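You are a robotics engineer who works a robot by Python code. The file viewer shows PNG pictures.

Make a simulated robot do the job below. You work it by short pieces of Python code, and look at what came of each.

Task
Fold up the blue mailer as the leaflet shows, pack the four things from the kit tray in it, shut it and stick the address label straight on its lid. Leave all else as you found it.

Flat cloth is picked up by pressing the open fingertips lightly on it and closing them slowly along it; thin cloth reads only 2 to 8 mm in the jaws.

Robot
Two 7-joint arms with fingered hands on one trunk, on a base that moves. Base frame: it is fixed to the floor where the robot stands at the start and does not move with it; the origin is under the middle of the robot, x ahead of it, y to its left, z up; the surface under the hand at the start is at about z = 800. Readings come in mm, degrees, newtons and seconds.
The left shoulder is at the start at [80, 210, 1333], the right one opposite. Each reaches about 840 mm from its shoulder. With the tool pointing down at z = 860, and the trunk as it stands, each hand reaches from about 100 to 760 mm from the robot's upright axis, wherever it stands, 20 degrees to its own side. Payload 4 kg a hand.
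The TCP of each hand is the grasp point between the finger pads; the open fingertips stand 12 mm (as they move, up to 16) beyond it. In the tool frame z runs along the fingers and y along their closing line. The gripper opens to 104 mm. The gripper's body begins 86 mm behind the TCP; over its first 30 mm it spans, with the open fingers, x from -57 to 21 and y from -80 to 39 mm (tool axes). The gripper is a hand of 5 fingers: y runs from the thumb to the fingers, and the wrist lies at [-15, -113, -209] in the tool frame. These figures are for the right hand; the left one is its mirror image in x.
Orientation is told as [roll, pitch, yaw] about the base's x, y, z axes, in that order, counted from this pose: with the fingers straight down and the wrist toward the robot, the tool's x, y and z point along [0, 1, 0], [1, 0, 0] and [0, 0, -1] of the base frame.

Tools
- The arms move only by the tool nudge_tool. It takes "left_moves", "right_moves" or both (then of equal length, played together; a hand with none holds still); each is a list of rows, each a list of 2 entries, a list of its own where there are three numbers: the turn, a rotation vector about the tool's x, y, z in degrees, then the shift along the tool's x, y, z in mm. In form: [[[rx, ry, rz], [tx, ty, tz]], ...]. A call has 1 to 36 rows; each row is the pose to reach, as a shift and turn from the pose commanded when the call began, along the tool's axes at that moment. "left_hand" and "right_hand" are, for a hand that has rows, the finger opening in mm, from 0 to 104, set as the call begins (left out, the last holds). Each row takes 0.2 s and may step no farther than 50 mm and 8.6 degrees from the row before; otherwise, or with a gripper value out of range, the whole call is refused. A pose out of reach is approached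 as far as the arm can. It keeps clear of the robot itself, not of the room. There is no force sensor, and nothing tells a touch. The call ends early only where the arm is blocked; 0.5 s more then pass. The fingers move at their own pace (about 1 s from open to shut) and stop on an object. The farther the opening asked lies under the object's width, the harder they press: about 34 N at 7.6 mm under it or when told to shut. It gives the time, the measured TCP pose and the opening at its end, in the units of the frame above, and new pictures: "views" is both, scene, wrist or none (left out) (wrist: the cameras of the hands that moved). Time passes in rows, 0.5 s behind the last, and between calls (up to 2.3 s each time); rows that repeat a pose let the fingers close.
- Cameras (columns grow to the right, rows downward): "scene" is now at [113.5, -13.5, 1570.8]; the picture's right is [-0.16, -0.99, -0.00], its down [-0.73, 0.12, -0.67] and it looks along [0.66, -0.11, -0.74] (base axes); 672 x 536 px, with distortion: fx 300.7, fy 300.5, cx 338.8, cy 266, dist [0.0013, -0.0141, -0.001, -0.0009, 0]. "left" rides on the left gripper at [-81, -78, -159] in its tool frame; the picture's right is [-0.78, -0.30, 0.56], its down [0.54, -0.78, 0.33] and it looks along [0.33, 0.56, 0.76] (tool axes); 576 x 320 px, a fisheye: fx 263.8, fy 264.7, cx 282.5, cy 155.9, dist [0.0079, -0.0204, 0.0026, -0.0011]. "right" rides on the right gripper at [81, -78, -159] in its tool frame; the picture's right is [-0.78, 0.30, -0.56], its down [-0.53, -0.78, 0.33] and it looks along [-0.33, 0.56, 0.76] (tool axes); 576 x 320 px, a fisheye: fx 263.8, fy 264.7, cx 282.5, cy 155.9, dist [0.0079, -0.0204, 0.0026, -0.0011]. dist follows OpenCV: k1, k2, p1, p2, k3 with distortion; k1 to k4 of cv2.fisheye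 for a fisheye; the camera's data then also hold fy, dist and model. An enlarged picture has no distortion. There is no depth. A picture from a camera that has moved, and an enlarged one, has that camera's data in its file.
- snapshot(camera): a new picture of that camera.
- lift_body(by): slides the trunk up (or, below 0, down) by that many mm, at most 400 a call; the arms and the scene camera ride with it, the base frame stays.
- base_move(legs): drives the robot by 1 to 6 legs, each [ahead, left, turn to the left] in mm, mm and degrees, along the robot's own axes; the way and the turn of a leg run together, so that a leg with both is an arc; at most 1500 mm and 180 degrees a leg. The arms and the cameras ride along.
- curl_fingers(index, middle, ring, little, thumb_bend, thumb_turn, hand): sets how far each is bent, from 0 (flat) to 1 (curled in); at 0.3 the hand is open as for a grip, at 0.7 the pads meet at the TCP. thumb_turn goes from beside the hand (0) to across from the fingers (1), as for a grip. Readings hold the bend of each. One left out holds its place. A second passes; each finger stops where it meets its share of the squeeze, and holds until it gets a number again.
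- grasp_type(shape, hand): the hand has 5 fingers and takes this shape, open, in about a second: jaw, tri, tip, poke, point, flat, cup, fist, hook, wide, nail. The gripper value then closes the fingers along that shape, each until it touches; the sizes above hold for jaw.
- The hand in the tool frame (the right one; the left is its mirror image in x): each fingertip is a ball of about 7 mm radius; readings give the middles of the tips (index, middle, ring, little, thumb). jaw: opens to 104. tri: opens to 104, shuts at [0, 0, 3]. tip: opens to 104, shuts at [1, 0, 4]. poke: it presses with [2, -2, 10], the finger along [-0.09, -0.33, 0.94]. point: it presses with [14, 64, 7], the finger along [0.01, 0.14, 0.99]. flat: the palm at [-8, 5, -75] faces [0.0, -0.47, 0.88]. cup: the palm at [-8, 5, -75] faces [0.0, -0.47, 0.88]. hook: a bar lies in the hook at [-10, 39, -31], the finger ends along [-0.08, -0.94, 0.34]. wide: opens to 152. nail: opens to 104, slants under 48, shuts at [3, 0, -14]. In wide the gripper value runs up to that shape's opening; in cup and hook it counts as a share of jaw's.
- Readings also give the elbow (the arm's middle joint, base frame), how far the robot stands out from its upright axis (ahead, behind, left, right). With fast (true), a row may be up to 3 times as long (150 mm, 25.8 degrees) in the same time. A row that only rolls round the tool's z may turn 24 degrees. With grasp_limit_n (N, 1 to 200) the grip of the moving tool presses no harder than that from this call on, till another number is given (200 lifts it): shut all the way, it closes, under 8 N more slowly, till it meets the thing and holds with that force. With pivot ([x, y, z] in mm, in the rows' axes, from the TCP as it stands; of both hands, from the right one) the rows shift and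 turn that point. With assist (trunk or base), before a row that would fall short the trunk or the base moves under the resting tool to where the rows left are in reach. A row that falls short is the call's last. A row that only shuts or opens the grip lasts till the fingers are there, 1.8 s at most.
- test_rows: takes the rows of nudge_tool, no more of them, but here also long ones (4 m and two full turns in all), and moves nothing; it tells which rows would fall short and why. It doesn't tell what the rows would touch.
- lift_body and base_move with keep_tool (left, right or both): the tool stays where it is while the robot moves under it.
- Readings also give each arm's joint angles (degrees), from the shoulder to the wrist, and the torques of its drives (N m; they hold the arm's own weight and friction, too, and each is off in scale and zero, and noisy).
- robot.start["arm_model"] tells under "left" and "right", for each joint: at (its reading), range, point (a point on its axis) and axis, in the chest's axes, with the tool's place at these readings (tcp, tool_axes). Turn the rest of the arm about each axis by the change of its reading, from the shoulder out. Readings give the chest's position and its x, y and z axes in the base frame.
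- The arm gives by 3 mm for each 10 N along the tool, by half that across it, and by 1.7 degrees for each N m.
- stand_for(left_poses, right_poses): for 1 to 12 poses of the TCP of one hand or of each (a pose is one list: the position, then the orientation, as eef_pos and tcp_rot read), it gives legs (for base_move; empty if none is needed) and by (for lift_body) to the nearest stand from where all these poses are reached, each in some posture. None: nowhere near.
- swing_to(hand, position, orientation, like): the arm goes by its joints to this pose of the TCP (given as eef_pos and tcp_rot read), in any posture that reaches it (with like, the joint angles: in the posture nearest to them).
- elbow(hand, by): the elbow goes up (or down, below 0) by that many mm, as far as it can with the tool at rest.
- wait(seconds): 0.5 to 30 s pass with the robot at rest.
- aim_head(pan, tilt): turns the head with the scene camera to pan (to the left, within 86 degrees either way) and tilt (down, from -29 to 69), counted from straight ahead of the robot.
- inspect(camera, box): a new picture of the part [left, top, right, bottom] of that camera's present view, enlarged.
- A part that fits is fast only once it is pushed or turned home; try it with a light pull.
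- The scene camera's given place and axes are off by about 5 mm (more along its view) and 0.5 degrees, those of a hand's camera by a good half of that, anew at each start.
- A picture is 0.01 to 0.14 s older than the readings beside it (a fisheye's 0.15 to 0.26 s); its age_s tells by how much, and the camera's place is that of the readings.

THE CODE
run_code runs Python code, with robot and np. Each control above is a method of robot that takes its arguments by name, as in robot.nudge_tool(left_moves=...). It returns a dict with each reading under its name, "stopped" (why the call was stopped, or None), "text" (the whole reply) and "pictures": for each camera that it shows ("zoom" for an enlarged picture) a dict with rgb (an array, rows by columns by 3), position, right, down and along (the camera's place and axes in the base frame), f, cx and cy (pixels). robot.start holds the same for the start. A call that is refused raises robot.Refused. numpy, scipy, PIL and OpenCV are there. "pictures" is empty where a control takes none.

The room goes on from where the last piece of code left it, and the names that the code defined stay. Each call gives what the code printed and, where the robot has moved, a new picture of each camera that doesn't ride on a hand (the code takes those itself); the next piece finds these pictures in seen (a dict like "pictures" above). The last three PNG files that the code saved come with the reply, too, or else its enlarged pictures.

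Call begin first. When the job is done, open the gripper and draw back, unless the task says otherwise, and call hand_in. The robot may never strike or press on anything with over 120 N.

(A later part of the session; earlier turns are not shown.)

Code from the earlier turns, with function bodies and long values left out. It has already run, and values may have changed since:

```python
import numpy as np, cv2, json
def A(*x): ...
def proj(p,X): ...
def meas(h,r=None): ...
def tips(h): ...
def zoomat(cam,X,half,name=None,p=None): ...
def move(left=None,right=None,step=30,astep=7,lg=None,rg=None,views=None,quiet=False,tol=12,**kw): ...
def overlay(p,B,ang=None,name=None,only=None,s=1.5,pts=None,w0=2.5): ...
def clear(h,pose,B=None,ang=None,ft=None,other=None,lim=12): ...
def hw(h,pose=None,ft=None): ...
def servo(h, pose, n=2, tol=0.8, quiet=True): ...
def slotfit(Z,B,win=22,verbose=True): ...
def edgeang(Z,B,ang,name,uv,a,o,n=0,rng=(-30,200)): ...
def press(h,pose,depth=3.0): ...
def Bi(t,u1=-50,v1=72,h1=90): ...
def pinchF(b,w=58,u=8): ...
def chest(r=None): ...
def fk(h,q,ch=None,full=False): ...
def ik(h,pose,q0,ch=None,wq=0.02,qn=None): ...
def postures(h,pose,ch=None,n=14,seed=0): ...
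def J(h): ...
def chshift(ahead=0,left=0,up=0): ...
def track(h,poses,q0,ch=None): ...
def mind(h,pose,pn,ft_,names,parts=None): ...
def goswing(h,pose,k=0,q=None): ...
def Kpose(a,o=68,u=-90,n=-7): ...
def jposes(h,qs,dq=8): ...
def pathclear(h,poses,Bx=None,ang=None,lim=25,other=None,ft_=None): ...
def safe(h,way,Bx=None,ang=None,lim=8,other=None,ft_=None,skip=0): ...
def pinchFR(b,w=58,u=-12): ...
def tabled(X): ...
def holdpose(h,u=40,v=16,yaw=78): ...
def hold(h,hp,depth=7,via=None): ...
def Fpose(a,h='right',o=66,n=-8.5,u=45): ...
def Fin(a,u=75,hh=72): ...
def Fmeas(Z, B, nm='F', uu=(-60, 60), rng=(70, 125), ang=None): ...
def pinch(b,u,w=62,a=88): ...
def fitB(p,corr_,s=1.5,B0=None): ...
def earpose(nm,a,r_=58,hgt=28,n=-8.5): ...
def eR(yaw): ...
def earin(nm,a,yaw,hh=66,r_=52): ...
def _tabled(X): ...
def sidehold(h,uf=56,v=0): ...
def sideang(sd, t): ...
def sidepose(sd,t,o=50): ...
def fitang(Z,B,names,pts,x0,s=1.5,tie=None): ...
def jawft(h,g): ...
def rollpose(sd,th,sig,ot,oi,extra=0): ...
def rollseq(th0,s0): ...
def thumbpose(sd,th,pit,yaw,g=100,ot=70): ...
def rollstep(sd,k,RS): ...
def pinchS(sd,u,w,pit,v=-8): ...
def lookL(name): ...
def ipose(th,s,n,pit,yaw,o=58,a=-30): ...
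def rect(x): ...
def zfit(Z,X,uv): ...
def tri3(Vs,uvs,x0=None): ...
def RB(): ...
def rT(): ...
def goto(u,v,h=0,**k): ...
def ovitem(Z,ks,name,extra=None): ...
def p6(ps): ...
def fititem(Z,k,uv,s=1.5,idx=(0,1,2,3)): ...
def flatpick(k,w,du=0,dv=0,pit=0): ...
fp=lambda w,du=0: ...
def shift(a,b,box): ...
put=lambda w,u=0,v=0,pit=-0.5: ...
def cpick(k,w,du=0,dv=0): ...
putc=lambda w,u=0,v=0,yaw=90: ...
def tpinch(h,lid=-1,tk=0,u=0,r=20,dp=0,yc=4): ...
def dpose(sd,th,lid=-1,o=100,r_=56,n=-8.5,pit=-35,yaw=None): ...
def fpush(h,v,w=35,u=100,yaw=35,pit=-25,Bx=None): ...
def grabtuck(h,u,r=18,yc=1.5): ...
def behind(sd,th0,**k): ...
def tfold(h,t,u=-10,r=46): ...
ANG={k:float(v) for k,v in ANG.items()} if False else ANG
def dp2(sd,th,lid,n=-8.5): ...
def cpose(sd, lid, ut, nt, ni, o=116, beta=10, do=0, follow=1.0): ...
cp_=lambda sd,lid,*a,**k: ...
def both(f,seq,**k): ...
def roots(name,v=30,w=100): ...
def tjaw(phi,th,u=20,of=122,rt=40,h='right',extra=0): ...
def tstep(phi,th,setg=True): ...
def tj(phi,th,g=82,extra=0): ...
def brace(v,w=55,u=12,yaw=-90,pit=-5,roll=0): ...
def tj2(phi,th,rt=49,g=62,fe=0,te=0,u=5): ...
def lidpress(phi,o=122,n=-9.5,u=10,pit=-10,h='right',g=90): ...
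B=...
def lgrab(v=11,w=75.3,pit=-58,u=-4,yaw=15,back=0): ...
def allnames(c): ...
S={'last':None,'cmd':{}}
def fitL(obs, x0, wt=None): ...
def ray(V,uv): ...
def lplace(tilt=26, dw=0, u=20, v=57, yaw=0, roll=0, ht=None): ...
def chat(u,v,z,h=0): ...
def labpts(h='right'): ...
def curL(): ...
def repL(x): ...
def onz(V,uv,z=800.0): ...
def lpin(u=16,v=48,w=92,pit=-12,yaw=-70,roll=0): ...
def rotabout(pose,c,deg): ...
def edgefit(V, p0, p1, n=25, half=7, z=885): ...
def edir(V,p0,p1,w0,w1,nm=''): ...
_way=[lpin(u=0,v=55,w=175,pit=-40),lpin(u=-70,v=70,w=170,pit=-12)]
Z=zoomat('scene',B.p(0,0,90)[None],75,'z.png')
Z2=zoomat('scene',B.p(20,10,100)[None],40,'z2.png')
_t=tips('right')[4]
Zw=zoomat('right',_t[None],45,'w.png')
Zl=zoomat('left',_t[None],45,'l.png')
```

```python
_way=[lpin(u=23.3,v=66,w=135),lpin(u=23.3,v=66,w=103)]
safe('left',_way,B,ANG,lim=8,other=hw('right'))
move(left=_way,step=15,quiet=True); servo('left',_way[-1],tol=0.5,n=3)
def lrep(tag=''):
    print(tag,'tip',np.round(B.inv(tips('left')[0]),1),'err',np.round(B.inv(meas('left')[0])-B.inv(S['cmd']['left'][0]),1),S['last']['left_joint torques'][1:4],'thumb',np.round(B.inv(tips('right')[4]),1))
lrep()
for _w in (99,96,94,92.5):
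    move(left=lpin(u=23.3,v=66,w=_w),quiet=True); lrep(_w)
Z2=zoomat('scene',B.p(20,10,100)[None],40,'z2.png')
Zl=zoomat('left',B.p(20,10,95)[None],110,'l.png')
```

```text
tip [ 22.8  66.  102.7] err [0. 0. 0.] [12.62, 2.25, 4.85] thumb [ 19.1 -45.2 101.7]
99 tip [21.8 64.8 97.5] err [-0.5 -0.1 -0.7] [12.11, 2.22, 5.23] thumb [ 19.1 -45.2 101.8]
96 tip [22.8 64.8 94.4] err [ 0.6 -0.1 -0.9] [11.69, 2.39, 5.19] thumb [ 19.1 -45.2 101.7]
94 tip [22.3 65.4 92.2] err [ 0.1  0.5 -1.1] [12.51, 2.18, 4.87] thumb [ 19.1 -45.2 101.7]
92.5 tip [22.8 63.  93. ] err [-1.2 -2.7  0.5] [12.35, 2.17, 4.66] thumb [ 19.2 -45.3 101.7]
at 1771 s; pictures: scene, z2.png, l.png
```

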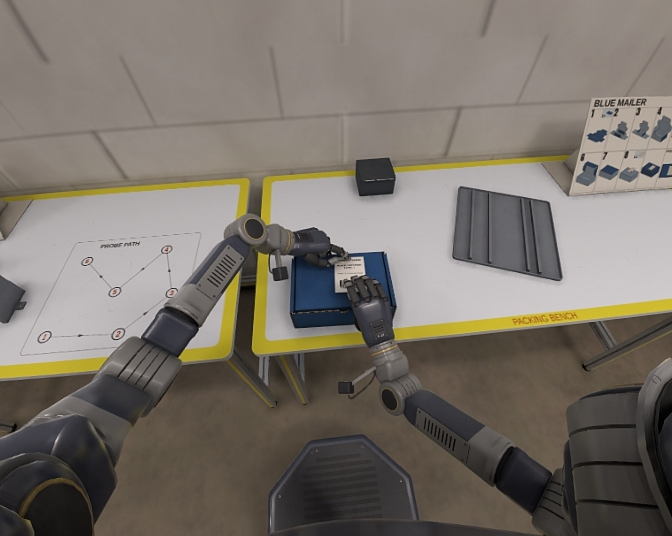

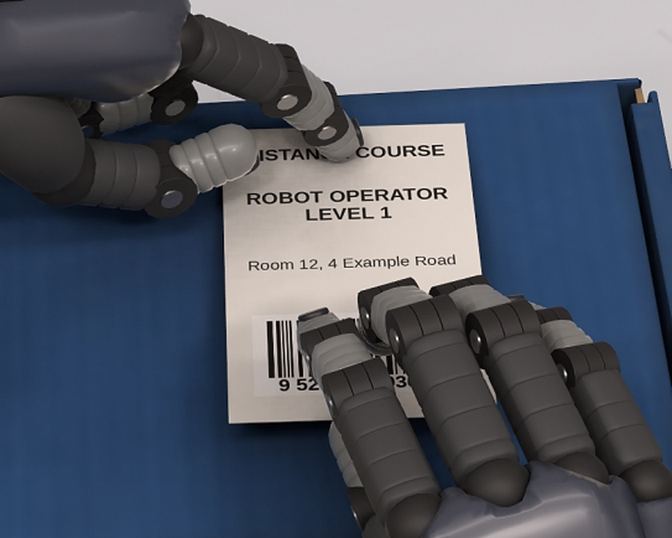

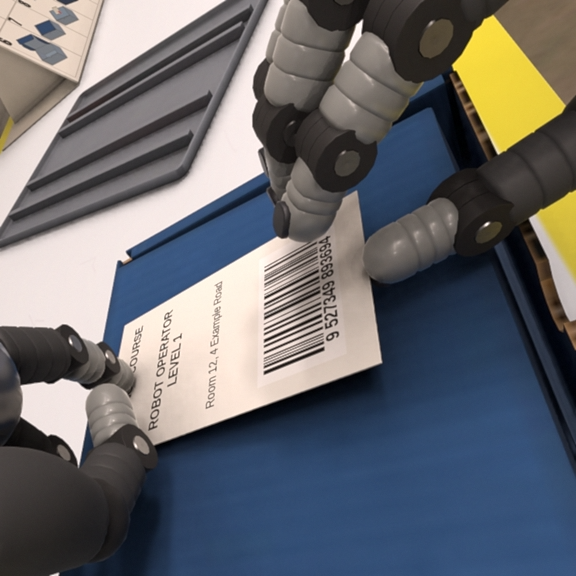

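```python
move(left=lpin(u=23.3,v=65.5,w=91),quiet=True); lrep()
move(left=[lpin(u=22,v=65.3,w=91),lpin(u=20.6,v=65.1,w=91),lpin(u=19.3,v=65,w=91)],quiet=True); lrep()
Z2=zoomat('scene',B.p(20,10,100)[None],40,'z2.png')
Zl=zoomat('left',B.p(20,10,95)[None],110,'l.png')
```

```text
tip [23.9 64.5 91.7] err [ 0.  -0.8  0.5] [10.53, 1.65, 4.23] thumb [ 19.  -45.3 101.8]
 tip [19.5 65.7 92. ] err [-0.6  0.7 -0.6] [11.13, 1.55, 4.53] thumb [ 19.3 -45.3 101.8]
at 1772 s; pictures: scene, z2.png, l.png
```

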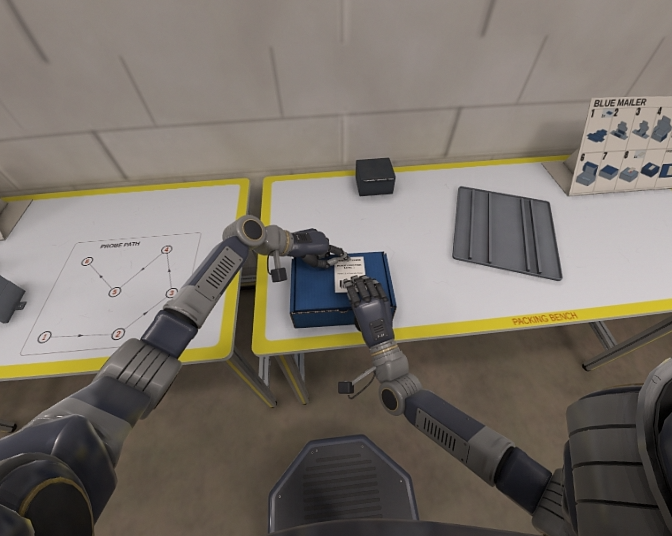

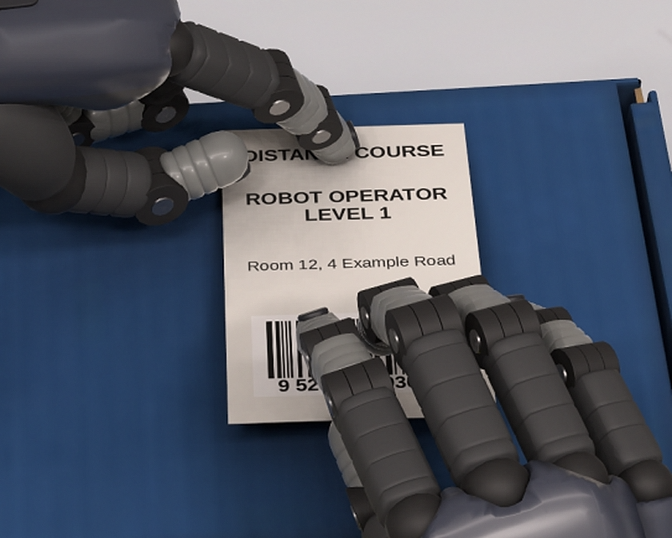

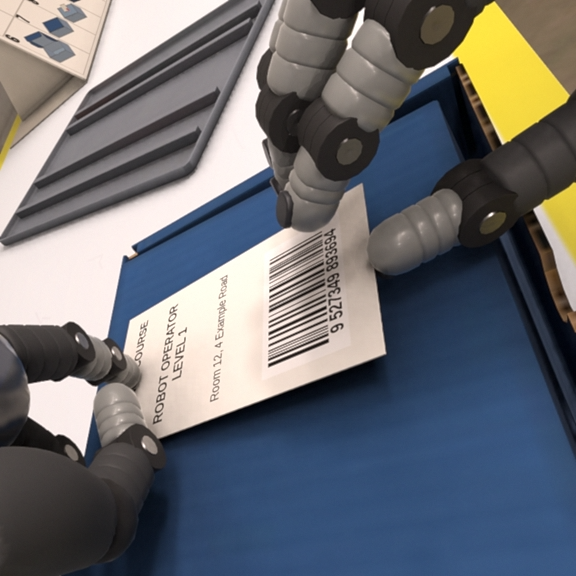

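```python
move(left=[lpin(u=18,v=64.8,w=90.7),lpin(u=16.3,v=64.6,w=90.5)],quiet=True); lrep()
Z2=zoomat('scene',B.p(20,10,100)[None],40,'z2.png')
def lyaw(V=None):
    V=V or Z2
    return edir(V,(365,126),(458,123),85,85,'far'),edir(V,(225,210),(229,410),89,101,'left')
lyaw(); edir(Z2,(330,97),(610,80),84,84,'lid back')
```

```text
tip [18.4 63.9 90.8] err [1.4 0.  0.9] [11.02, 1.47, 4.24] thumb [ 19.3 -45.4 101.7]
far [33.2 75.5 85. ] [62.4 74.3 85. ] -2.19
left [-13.9  43.5  89. ] [-17.1 -34.6 101. ] -2.31
lid back [23.4 89.3 84. ] [112.8  89.1  84. ] -0.13
at 1773 s; pictures: scene, z2.png
```

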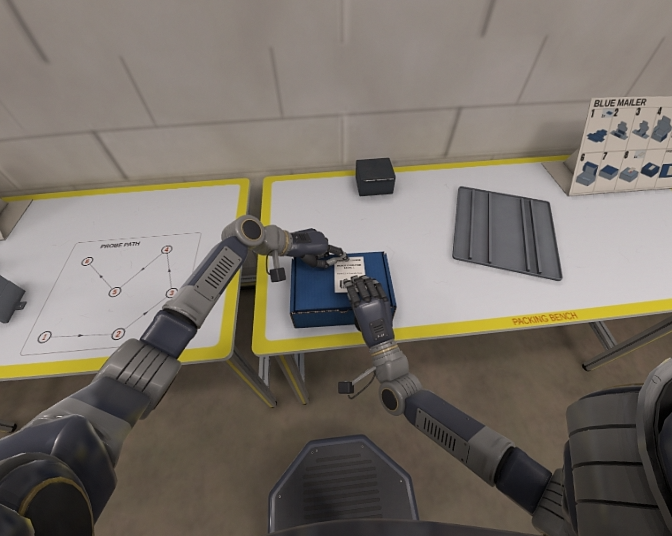

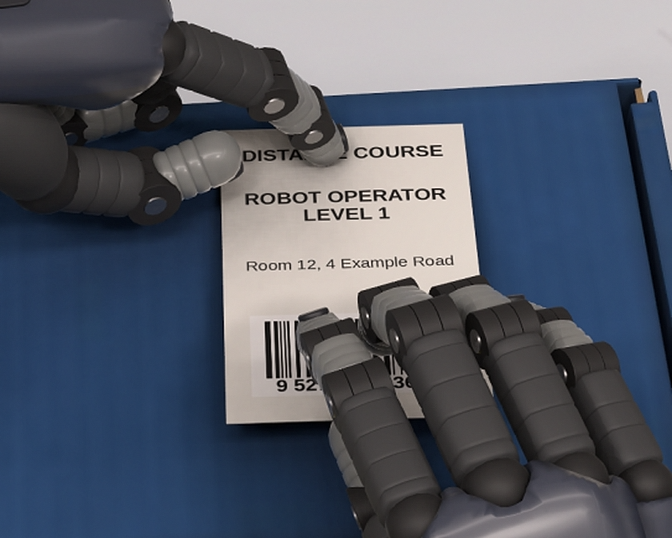

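```python
move(left=[lpin(u=18.3,v=64.6,w=94),lpin(u=18.3,v=64.6,w=110)],quiet=True,step=6)
_way=[lpin(u=18,v=40,w=116,yaw=-80),lpin(u=18,v=10,w=110,yaw=-80)]
print(clear('left',lpin(u=22,v=0,w=99,yaw=-80),B,ANG,other=hw('right'),lim=15))
safe('left',_way,B,ANG,lim=8,other=hw('right'))
move(left=_way,step=10,quiet=True); servo('left',_way[-1],tol=0.5,n=3); lrep()
Z2=zoomat('scene',B.p(20,10,100)[None],40,'z2.png')
Zl=zoomat('left',B.p(20,-10,95)[None],110,'l.png')
Zw=zoomat('right',tips('right')[4][None],45,'w.png')
```

```text
index/lid:6 index/o_index:13 index/o_middle:18 thumb/o_index:20 index/o_ring:26 index/o_thumb:29
 tip [ 17.8   8.1 107.4] err [0. 0. 0.] [10.88, 2.3, 5.32] thumb [ 19.1 -45.2 101.7]
at 1777 s; pictures: scene, z2.png, l.png, w.png
```

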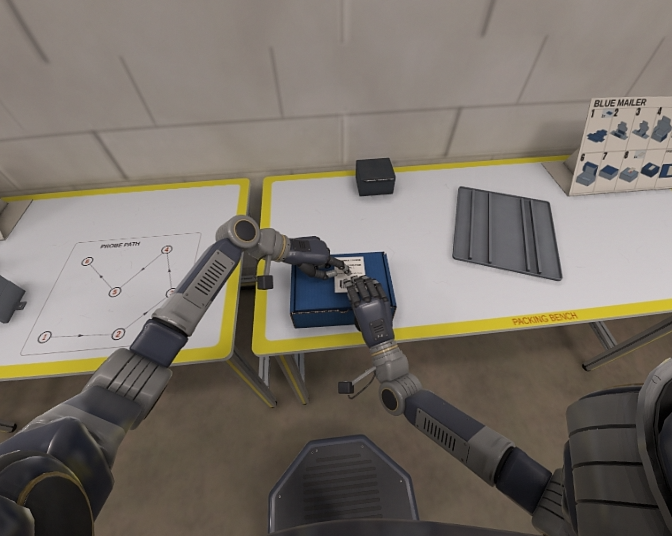

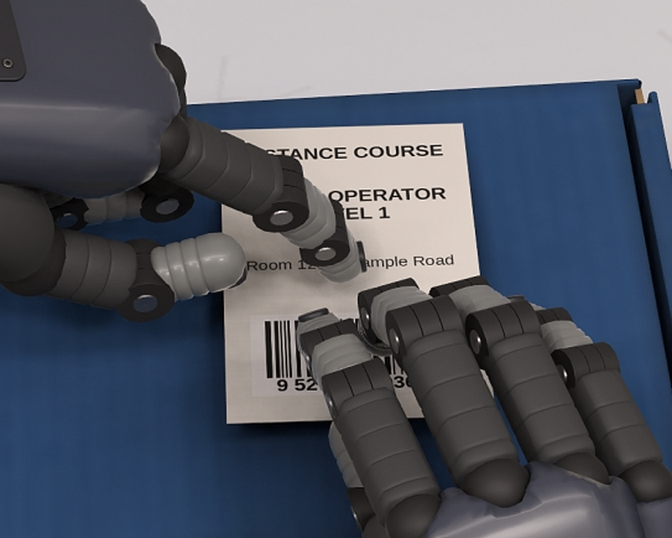

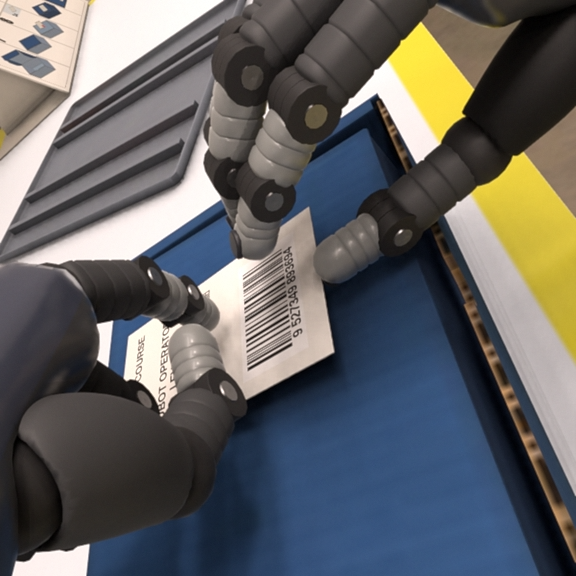

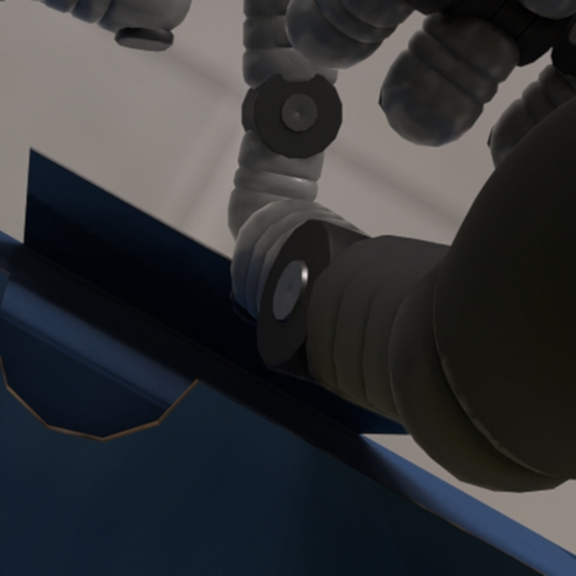

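```python
for _w in (106,103.5,102,100.5):
    move(left=lpin(u=18,v=10,w=_w,yaw=-80),quiet=True); lrep(_w)
Z2=zoomat('scene',B.p(20,10,100)[None],40,'z2.png')
Zl=zoomat('left',B.p(20,-10,95)[None],60,'l.png')
Zw=zoomat('right',tips('right')[4][None],45,'w.png')
```

```text
106 tip [ 19.2  11.7 105.4] err [1.1 2.  0.8] [11.16, 2.34, 5.15] thumb [ 19.1 -45.1 101.7]
103.5 tip [ 19.6  10.3 104.3] err [1.5 0.7 2.1] [10.82, 2.18, 4.88] thumb [ 19.1 -45.2 101.7]
102 tip [ 19.9  10.6 102. ] err [1.8 0.9 1.4] [11.51, 2.59, 4.7] thumb [ 19.2 -45.3 101.8]
100.5 tip [18.8 10.7 99.7] err [0.7 1.  0.5] [11.7, 2.4, 4.79] thumb [ 19.1 -45.2 101.7]
at 1780 s; pictures: scene, z2.png, l.png, w.png
```

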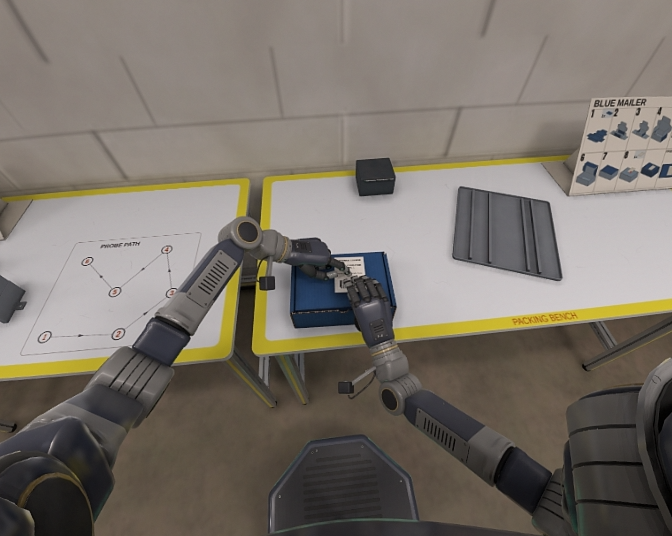

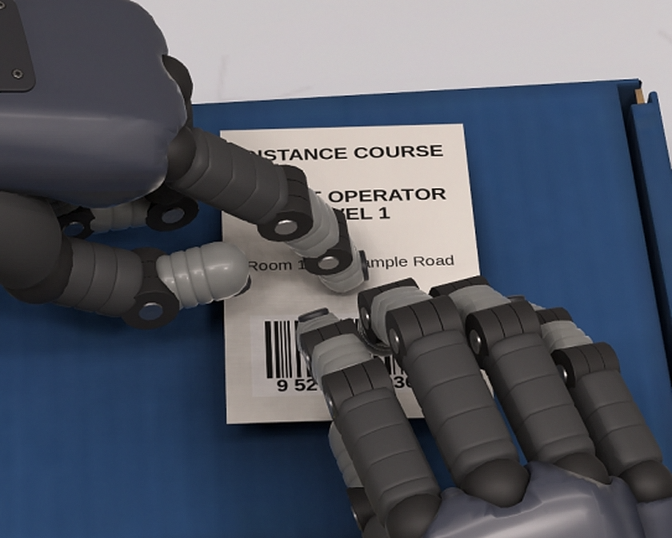

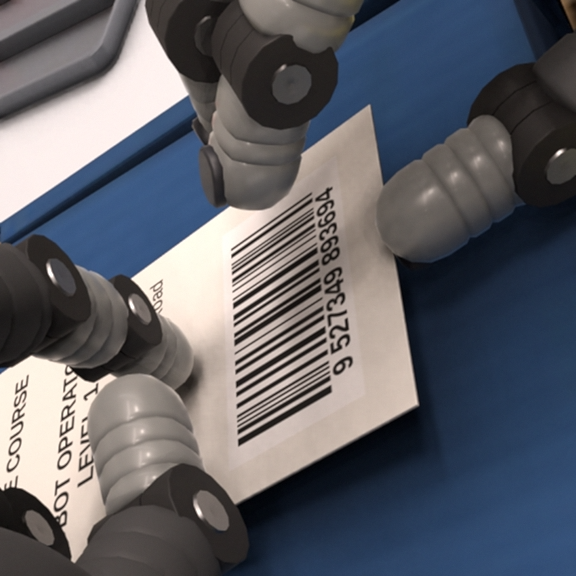

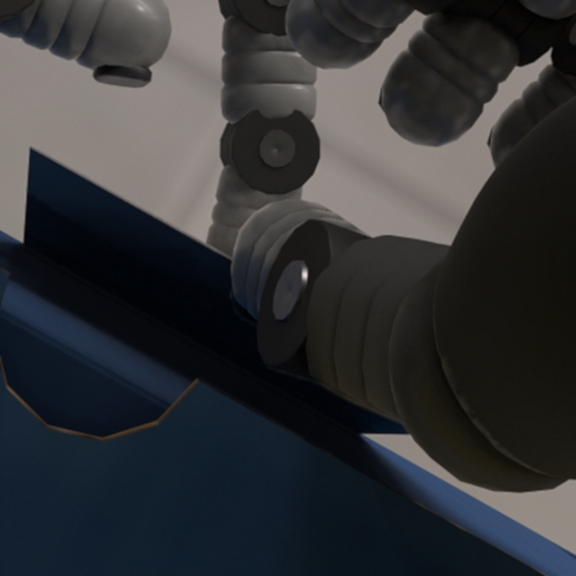

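```python
move(left=lpin(u=18,v=9.6,w=98.8,yaw=-80),quiet=True); lrep()
Z2=zoomat('scene',B.p(20,10,100)[None],40,'z2a.png')
def lyaw(V=None,dy=0):
    V=V or Z2
    return edir(V,(300,128+dy),(455,123+dy),85,85,'far'),edir(V,(225,330),(227,412),96,100,'left'),edir(V,(465,135+dy),(479,262),86,92,'right')
lyaw()
move(left=[lpin(u=19,v=9.3,w=98.8,yaw=-80),lpin(u=20,v=9,w=98.8,yaw=-80)],quiet=True); lrep()
Z2=zoomat('scene',B.p(20,10,100)[None],40,'z2.png'); lyaw()
Zw=zoomat('right',tips('right')[4][None],45,'w.png')
```

```text
tip [19.  11.6 98.9] err [0.9 2.4 1.5] [10.68, 2.46, 4.73] thumb [ 19.1 -45.2 101.8]
far [12.7 76.5 85. ] [61.3 74.5 85. ] -2.27
left [-15.9  -4.3  96. ] [-17.1 -34.5 100. ] -2.3
right [63.4 69.  86. ] [61.3 16.8 92. ] -2.36
 tip [21.9 10.1 99.3] err [1.8 1.5 1.9] [11.58, 2.26, 4.95] thumb [ 19.  -45.2 101.8]
far [12.7 76.4 85. ] [61.3 74.5 85. ] -2.22
left [-15.8  -4.3  96. ] [-17.  -34.5 100. ] -2.31
right [63.5 69.  86. ] [61.3 16.8 92. ] -2.35
at 1781 s; pictures: scene, z2a.png, z2.png, w.png
```

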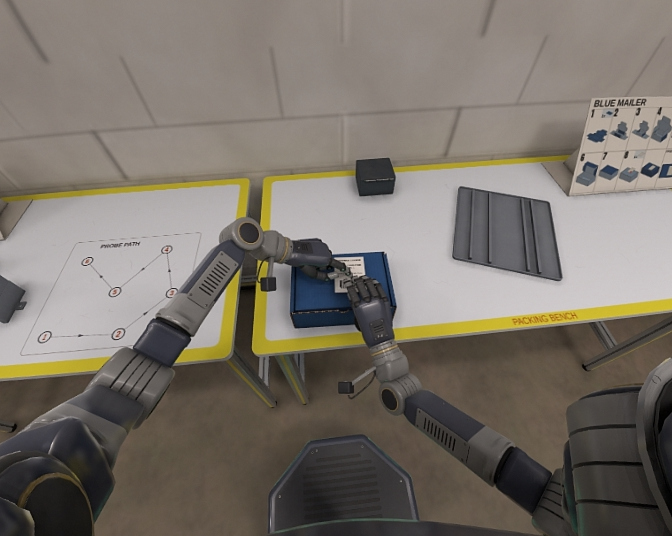

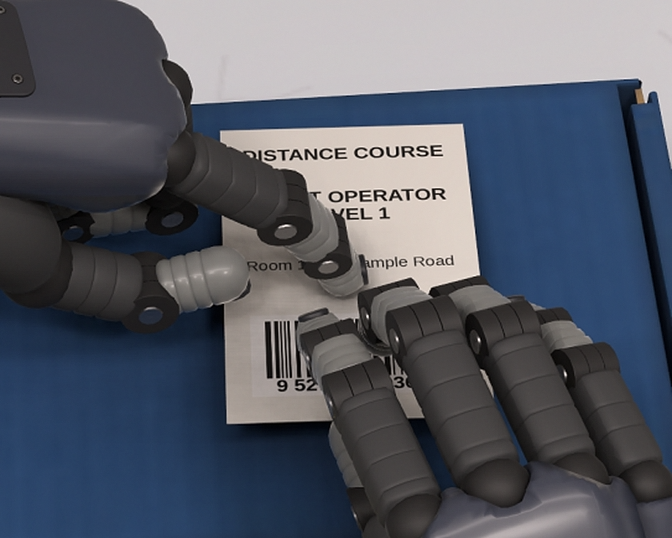

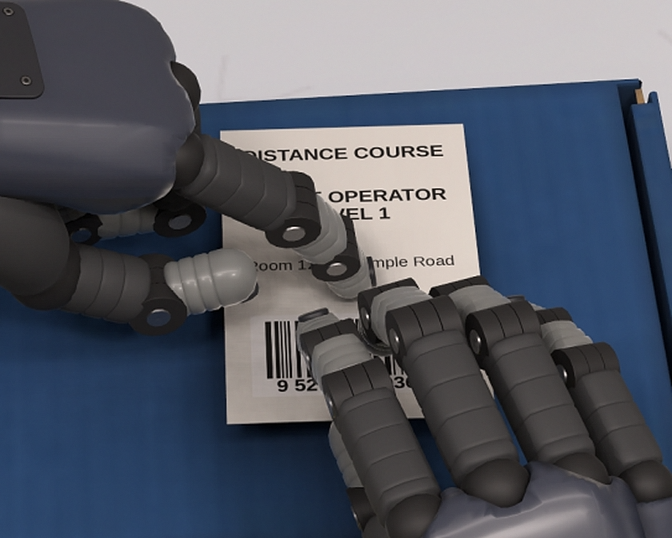

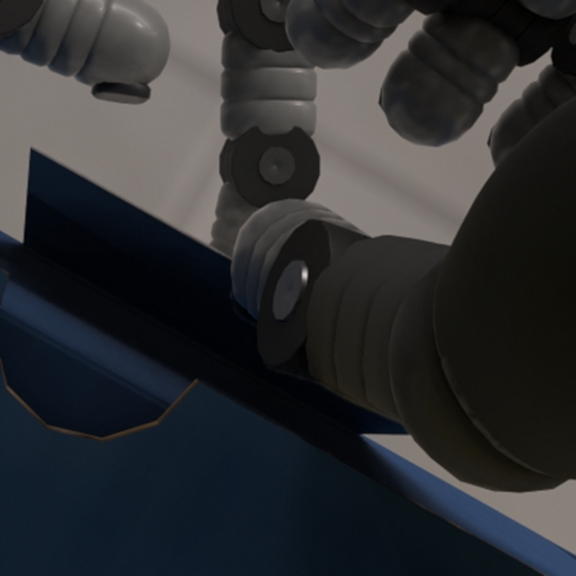

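```python
move(left=lpin(u=19,v=9,w=97.2,yaw=-80),quiet=True); lrep()
Zw=zoomat('right',tips('right')[4][None],45,'w0.png')
_pr,_Rr=S['cmd']['right']
move(left=[lpin(u=19+0.57*_d,v=8.8,w=97.2,yaw=-80) for _d in (1,2,3,4)],right=[(_pr+B.d(_d,0,0),_Rr) for _d in (1,2,3,4)],quiet=True); lrep()
Z2=zoomat('scene',B.p(20,10,100)[None],40,'z2.png')
Zw=zoomat('right',tips('right')[4][None],45,'w.png')
```

```text
tip [19.1  9.8 97.7] err [-0.   1.1  1.8] [10.71, 2.4, 4.74] thumb [ 19.3 -45.7  99.8]
 tip [21.9 10.1 97.8] err [0.5 1.5 1.9] [10.96, 1.99, 4.8] thumb [ 22.9 -46.  100.5]
at 1783 s; pictures: scene, w0.png, z2.png, w.png
```

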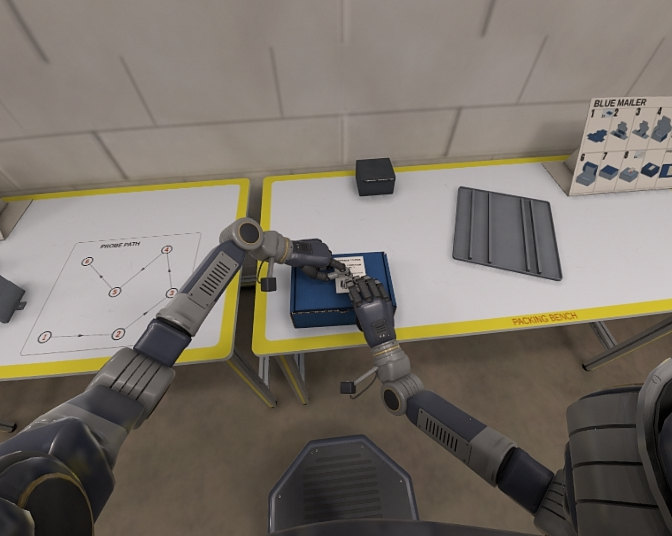

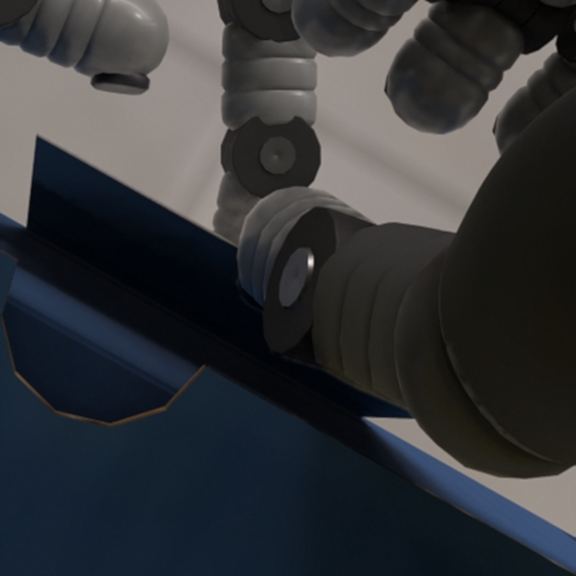

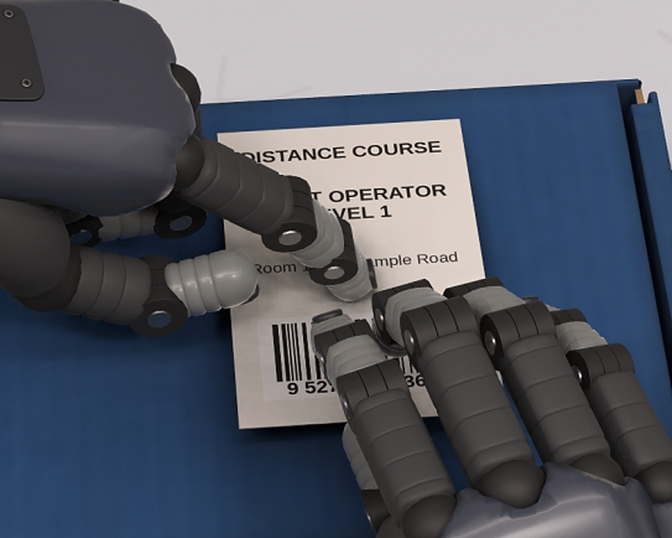

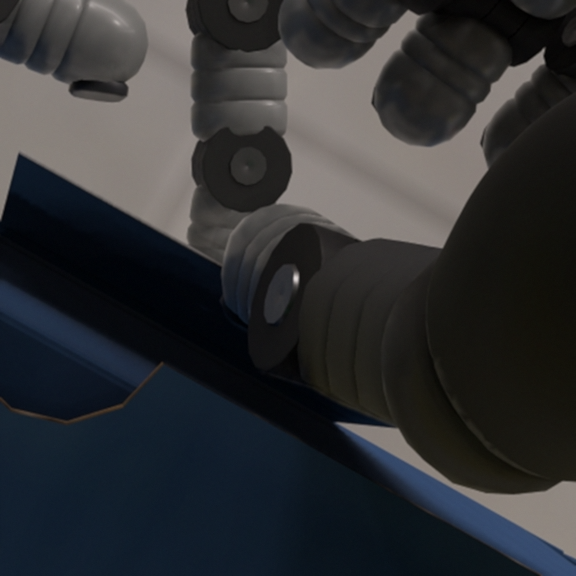

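```python
edir(Z2,(260,130),(450,119),85,85,'far');edir(Z2,(233,335),(238,418),96,100,'left');edir(Z2,(461,130),(481,262),86,92,'right');edir(Z2,(210,103),(610,80),84,84,'lid back')
_pr,_Rr=S['cmd']['right']
_ds=(1.5,3,4.5)
move(left=[lpin(u=21.3-0.1*_d,v=8.8-1.2*_d,w=97.2,yaw=-80) for _d in _ds],right=[(_pr+B.d(-0.1*_d,-_d,0),_Rr) for _d in _ds],quiet=True); lrep()
Z2=zoomat('scene',B.p(20,10,100)[None],40,'z2.png')
Zw=zoomat('right',tips('right')[4][None],45,'w.png')
```

```text
far [ 0.2 76.5 85. ] [60.  76.5 85. ] -0.0
left [-13.7  -6.2  96. ] [-13.8 -36.7 100. ] -0.14
right [62.8 71.1 86. ] [62.6 16.8 92. ] -0.27
lid back [-14.8  89.4  84. ] [112.7  89.   84. ] -0.17
 tip [19.4  4.8 98.8] err [0.6 1.5 2.1] [10.17, 1.8, 4.47] thumb [ 20.6 -50.7 101. ]
at 1784 s; pictures: scene, z2.png, w.png
```

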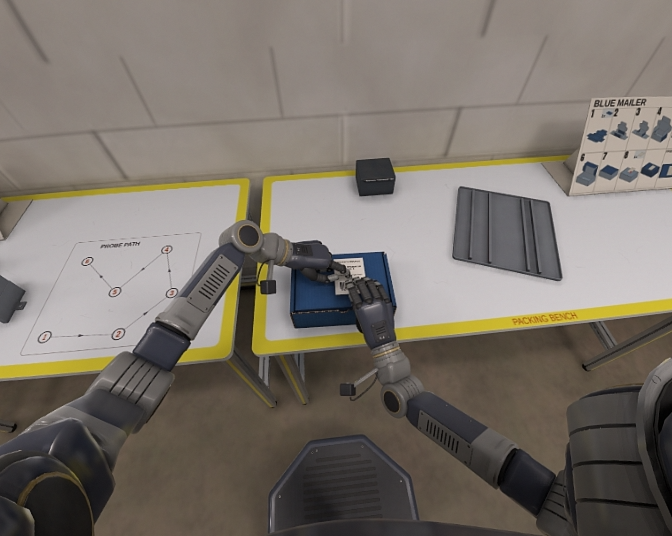

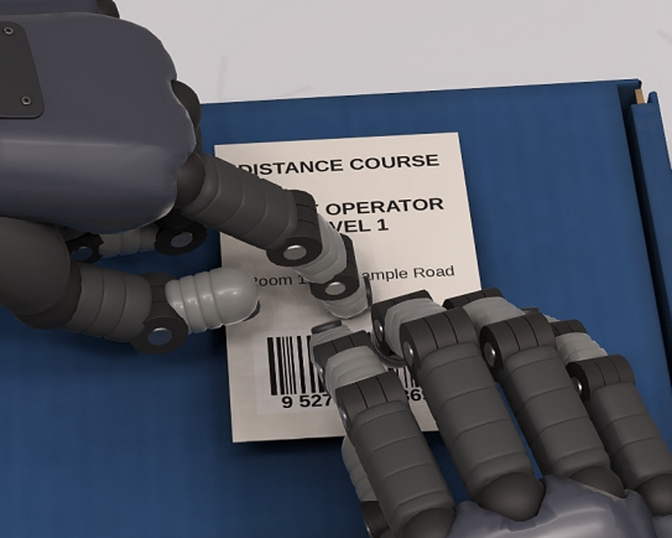

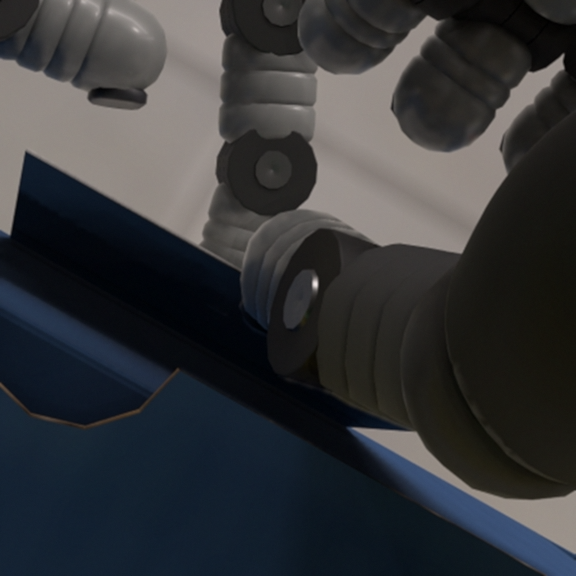

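```python
edir(Z2,(260,142.5),(450,132.5),85,85,'far');edir(Z2,(228,350),(232,432),96,100,'left');edir(Z2,(459,143),(479,275),86,92,'right');edir(Z2,(210,103),(610,80),84,84,'lid back')
_pr,_Rr=S['cmd']['right']
move(left=[lpin(u=20.85-0.1*_d,v=3.4-1.15*_d,w=97.2,yaw=-80) for _d in _ds],right=[(_pr+B.d(0,-_d,0),_Rr) for _d in _ds],quiet=True); lrep()
Z2=zoomat('scene',B.p(20,10,100)[None],40,'z2.png')
Zw=zoomat('right',tips('right')[4][None],45,'w.png')
```

```text
far [-0.2 71.8 85. ] [59.4 71.3 85. ] -0.49
left [-15.5 -11.2  96. ] [-15.9 -41.1 100. ] -0.64
right [61.6 66.1 86. ] [60.9 12.1 92. ] -0.72
lid back [-14.9  89.4  84. ] [112.7  89.   84. ] -0.16
 tip [18.5  0.4 98.9] err [-1.2  2.3  1.5] [9.95, 1.9, 4.7] thumb [ 21.4 -53.3 100.3]
at 1785 s; pictures: scene, z2.png, w.png
```

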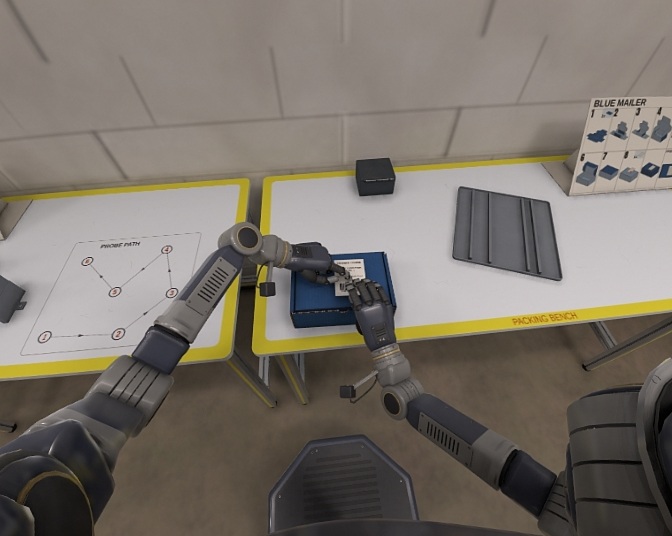

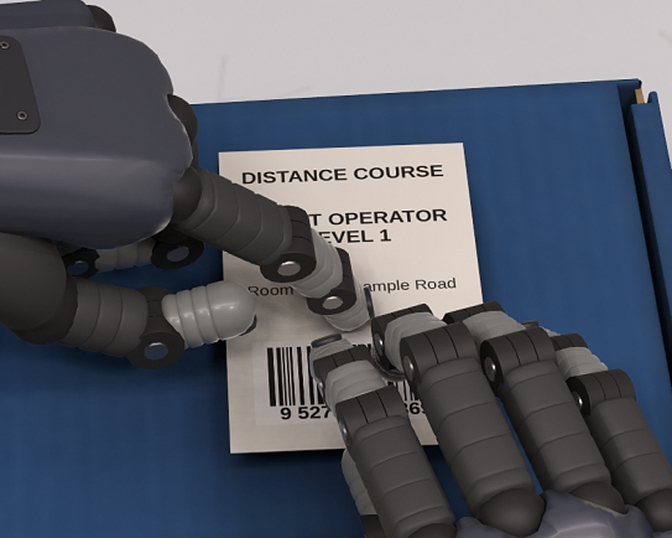

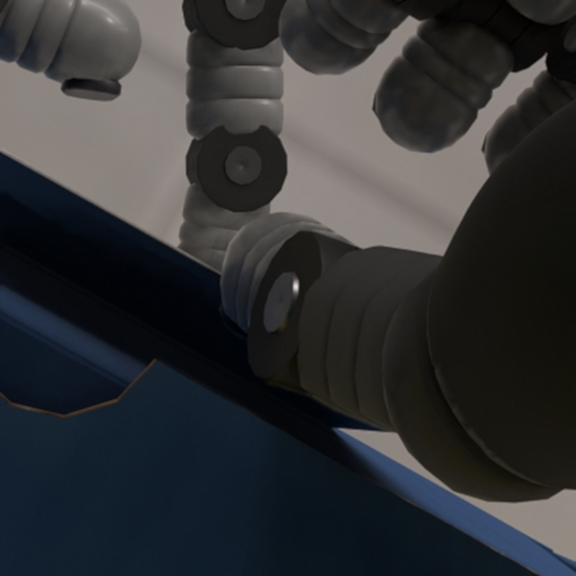

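```python
def lmeas():
    global Z2
    Z2=zoomat('scene',B.p(20,10,100)[None],40,'z2.png')
    def ef(p0_,p1_):
        a_,b_=edgefit(Z2,p0_,p1_,half=14); return edgefit(Z2,a_,b_,half=5)
    res=[]
    for nm_,p0_,p1_,w0_,w1_ in [('far',(255,151),(450,143),85,85),('left',(228,385),(231,440),97,100),('right',(465,158),(481,285),86,92)]:
        a_,b_=ef(p0_,p1_); res.append(edir(Z2,a_,b_,w0_,w1_,nm_))
    return res
_a=lmeas(); _e=-0.17-np.mean([_a[0],_a[2]]); print('to turn',_e)
_s=np.radians(_e)*114
_pr,_Rr=S['cmd']['right']; _pl,_Rl=S['cmd']['left']
move(left=[(_pl+B.d(0.35*_s*_k,0,0),_Rl) for _k in (.33,.66,1)],right=[(_pr+B.d(0.85*_s*_k,0,0),_Rr) for _k in (.33,.66,1)],quiet=True); lrep()
lmeas()
Zw=zoomat('right',tips('right')[4][None],55,'w.png')
```

```text
far [-2.  68.7 85. ] [58.9 67.  85. ] -1.53
left [-16.1 -23.8  97. ] [-16.7 -43.8 100. ] -1.51
right [62.5 60.  86. ] [60.9  8.4 92. ] -1.79
to turn 1.489086755579164
 tip [20.3 -3.2 97.5] err [-1.4 -0.2  2. ] [10.9, 2.04, 4.76] thumb [ 22.6 -54.2  98.9]
far [-2.  67.8 85. ] [59.  67.4 85. ] -0.36
left [-14.3 -23.7  97. ] [-14.4 -43.7 100. ] -0.47
right [62.7 60.1 86. ] [62.1  8.6 92. ] -0.65
at 1786 s; pictures: scene, z2.png, w.png
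```

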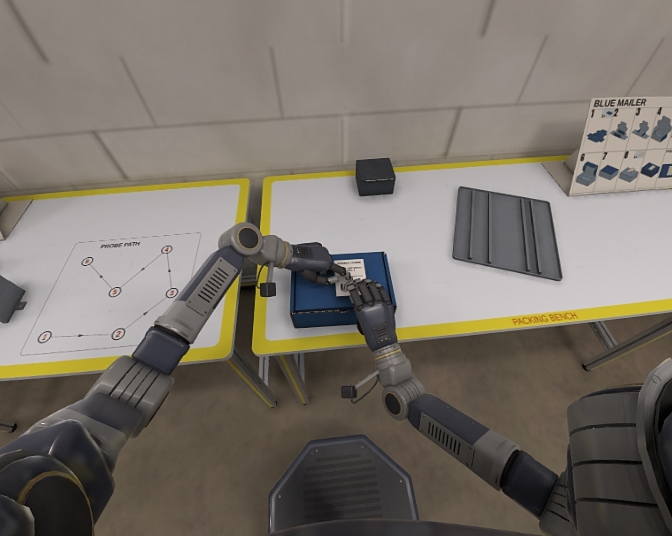

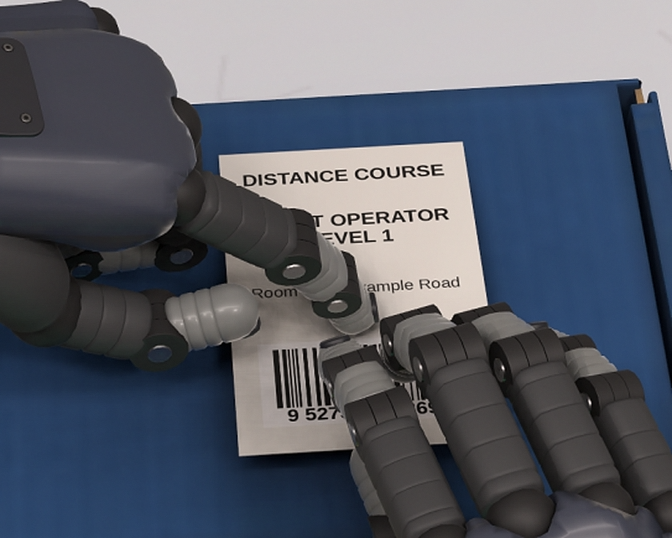

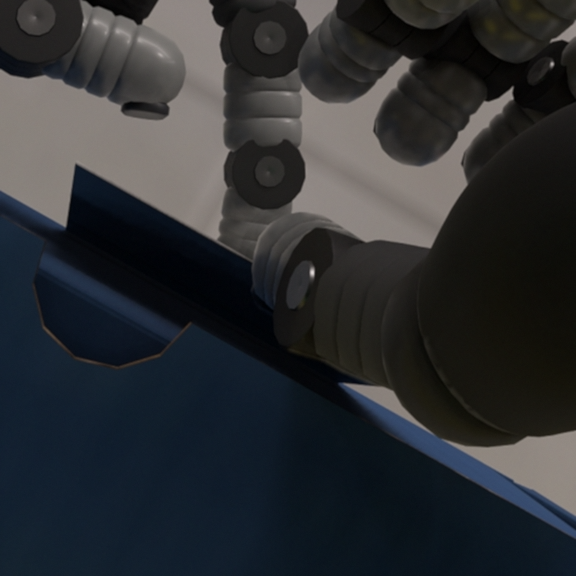

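```python
_pl,_Rl=S['cmd']['left']
move(left=[(_pl+A(0,0,3),_Rl),(_pl+A(0,0,12),_Rl)],quiet=True,step=4)
_way=[lpin(u=23,v=30,w=112,yaw=-80),lpin(u=23.5,v=57,w=103,yaw=-75)]
safe('left',_way,B,ANG,lim=8,other=hw('right'))
move(left=_way,step=10,quiet=True); lrep()
for _w in (97,94,92,90):
    move(left=lpin(u=23.5,v=57,w=_w,yaw=-75),quiet=True); lrep(_w)
lmeas()
Zl=zoomat('left',B.p(20,0,95)[None],110,'l.png')
```

```text
tip [ 22.8  57.2 102.2] err [-1.   1.8  0.8] [12.06, 1.83, 5.28] thumb [ 22.4 -52.4  99.8]
97 tip [24.3 56.9 97.3] err [0.3 1.5 2.2] [12.03, 2.64, 4.76] thumb [ 22.4 -52.4  99.9]
94 tip [25.2 57.7 92.7] err [1.3 2.4 0.5] [12.49, 2.22, 5.14] thumb [ 22.4 -52.4  99.8]
92 tip [22.4 58.8 92. ] err [-0.8  1.2  0.7] [12.27, 1.96, 5.17] thumb [ 22.3 -52.4  99.9]
90 tip [24.2 57.9 91.2] err [0.4 1.1 1.6] [11.42, 1.86, 4.45] thumb [ 22.4 -52.6  99.9]
far [-2.1 68.3 85. ] [58.8 67.2 85. ] -1.03
left [-14.1 -23.7  97. ] [-14.4 -43.7 100. ] -0.91
right [63.6 60.2 86. ] [62.7  8.7 92. ] -1.05
at 1792 s; pictures: scene, z2.png, l.png
```

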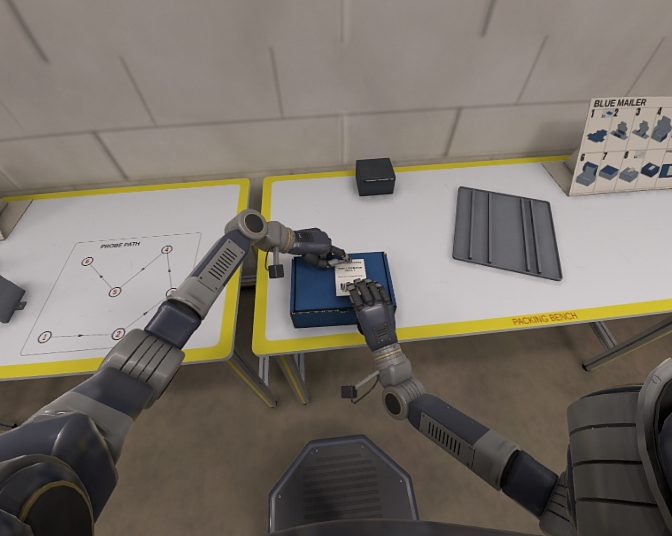

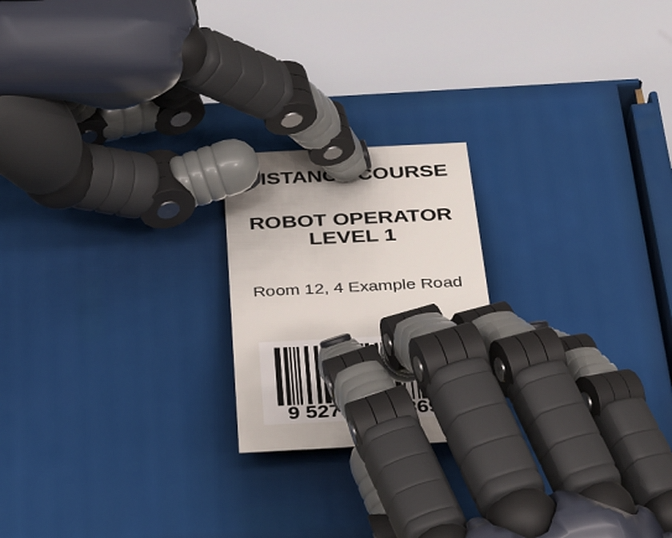

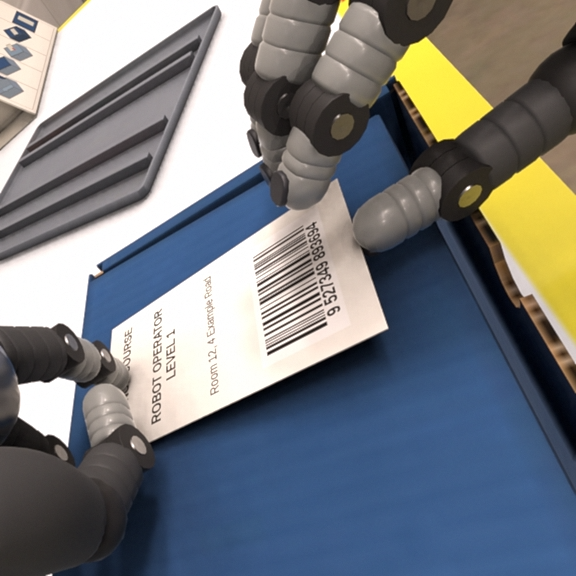

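```python
_pr,_Rr=S['cmd']['right']
move(right=[(_pr+B.d(1,0.3,0),_Rr),(_pr+B.d(2,0.5,0),_Rr)],quiet=True); lrep()
Z2=zoomat('scene',B.p(20,10,100)[None],40,'z2.png')
def lmeas2():
    res=[]
    for nm_,p0_,p1_,w0_,w1_ in [('far',(378,146),(455,143),85,85),('left',(228,240),(238,440),90,100),('right',(469,158),(487,285),86,92)]:
        a_,b_=edgefit(Z2,p0_,p1_,half=12); a_,b_=edgefit(Z2,a_,b_,half=5); res.append(edir(Z2,a_,b_,w0_,w1_,nm_))
    return res
lmeas2();
```

```text
tip [24.3 58.1 91.5] err [0.5 1.2 1.6] [11.23, 1.39, 4.52] thumb [ 27.4 -52.4 101.3]
far [36.4 67.7 85. ] [60.5 67.7 85. ] -0.09
left [-12.7  31.8  90. ] [-13.1 -43.9 100. ] -0.28
right [63.7 60.  86. ] [63.5  8.5 92. ] -0.29
at 1793 s; pictures: scene, z2.png
```

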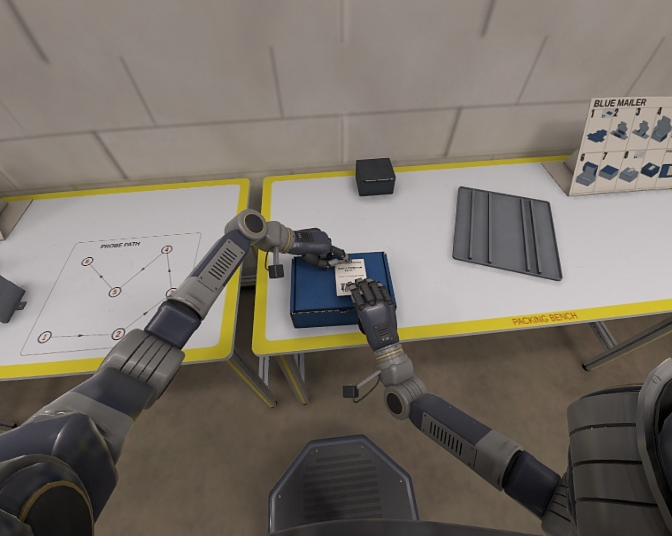

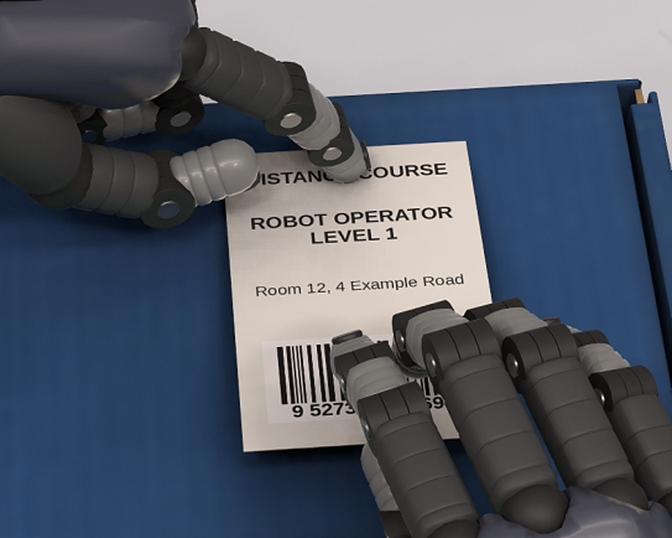

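```python
_pr,_Rr=S['cmd']['right']; _pl,_Rl=S['cmd']['left']
move(right=[(_pr+B.d(0,-_d,0),_Rr) for _d in (2,4,7,10,14)],left=[(_pl+A(0,0,-_d),_Rl) for _d in (0.3,0.6,1,1.2,1.2)],quiet=True); lrep()
Z2=zoomat('scene',B.p(20,10,100)[None],40,'z2.png')
Zl=zoomat('left',B.p(20,0,95)[None],110,'l.png')
Zw=zoomat('right',B.p(20,-50,90)[None],80,'w.png')
```

```text
tip [25.1 58.6 90.4] err [1.3 1.8 1.8] [12.38, 1.76, 4.37] thumb [ 25.6 -65.7 100.7]
at 1795 s; pictures: scene, z2.png, l.png, w.png
```

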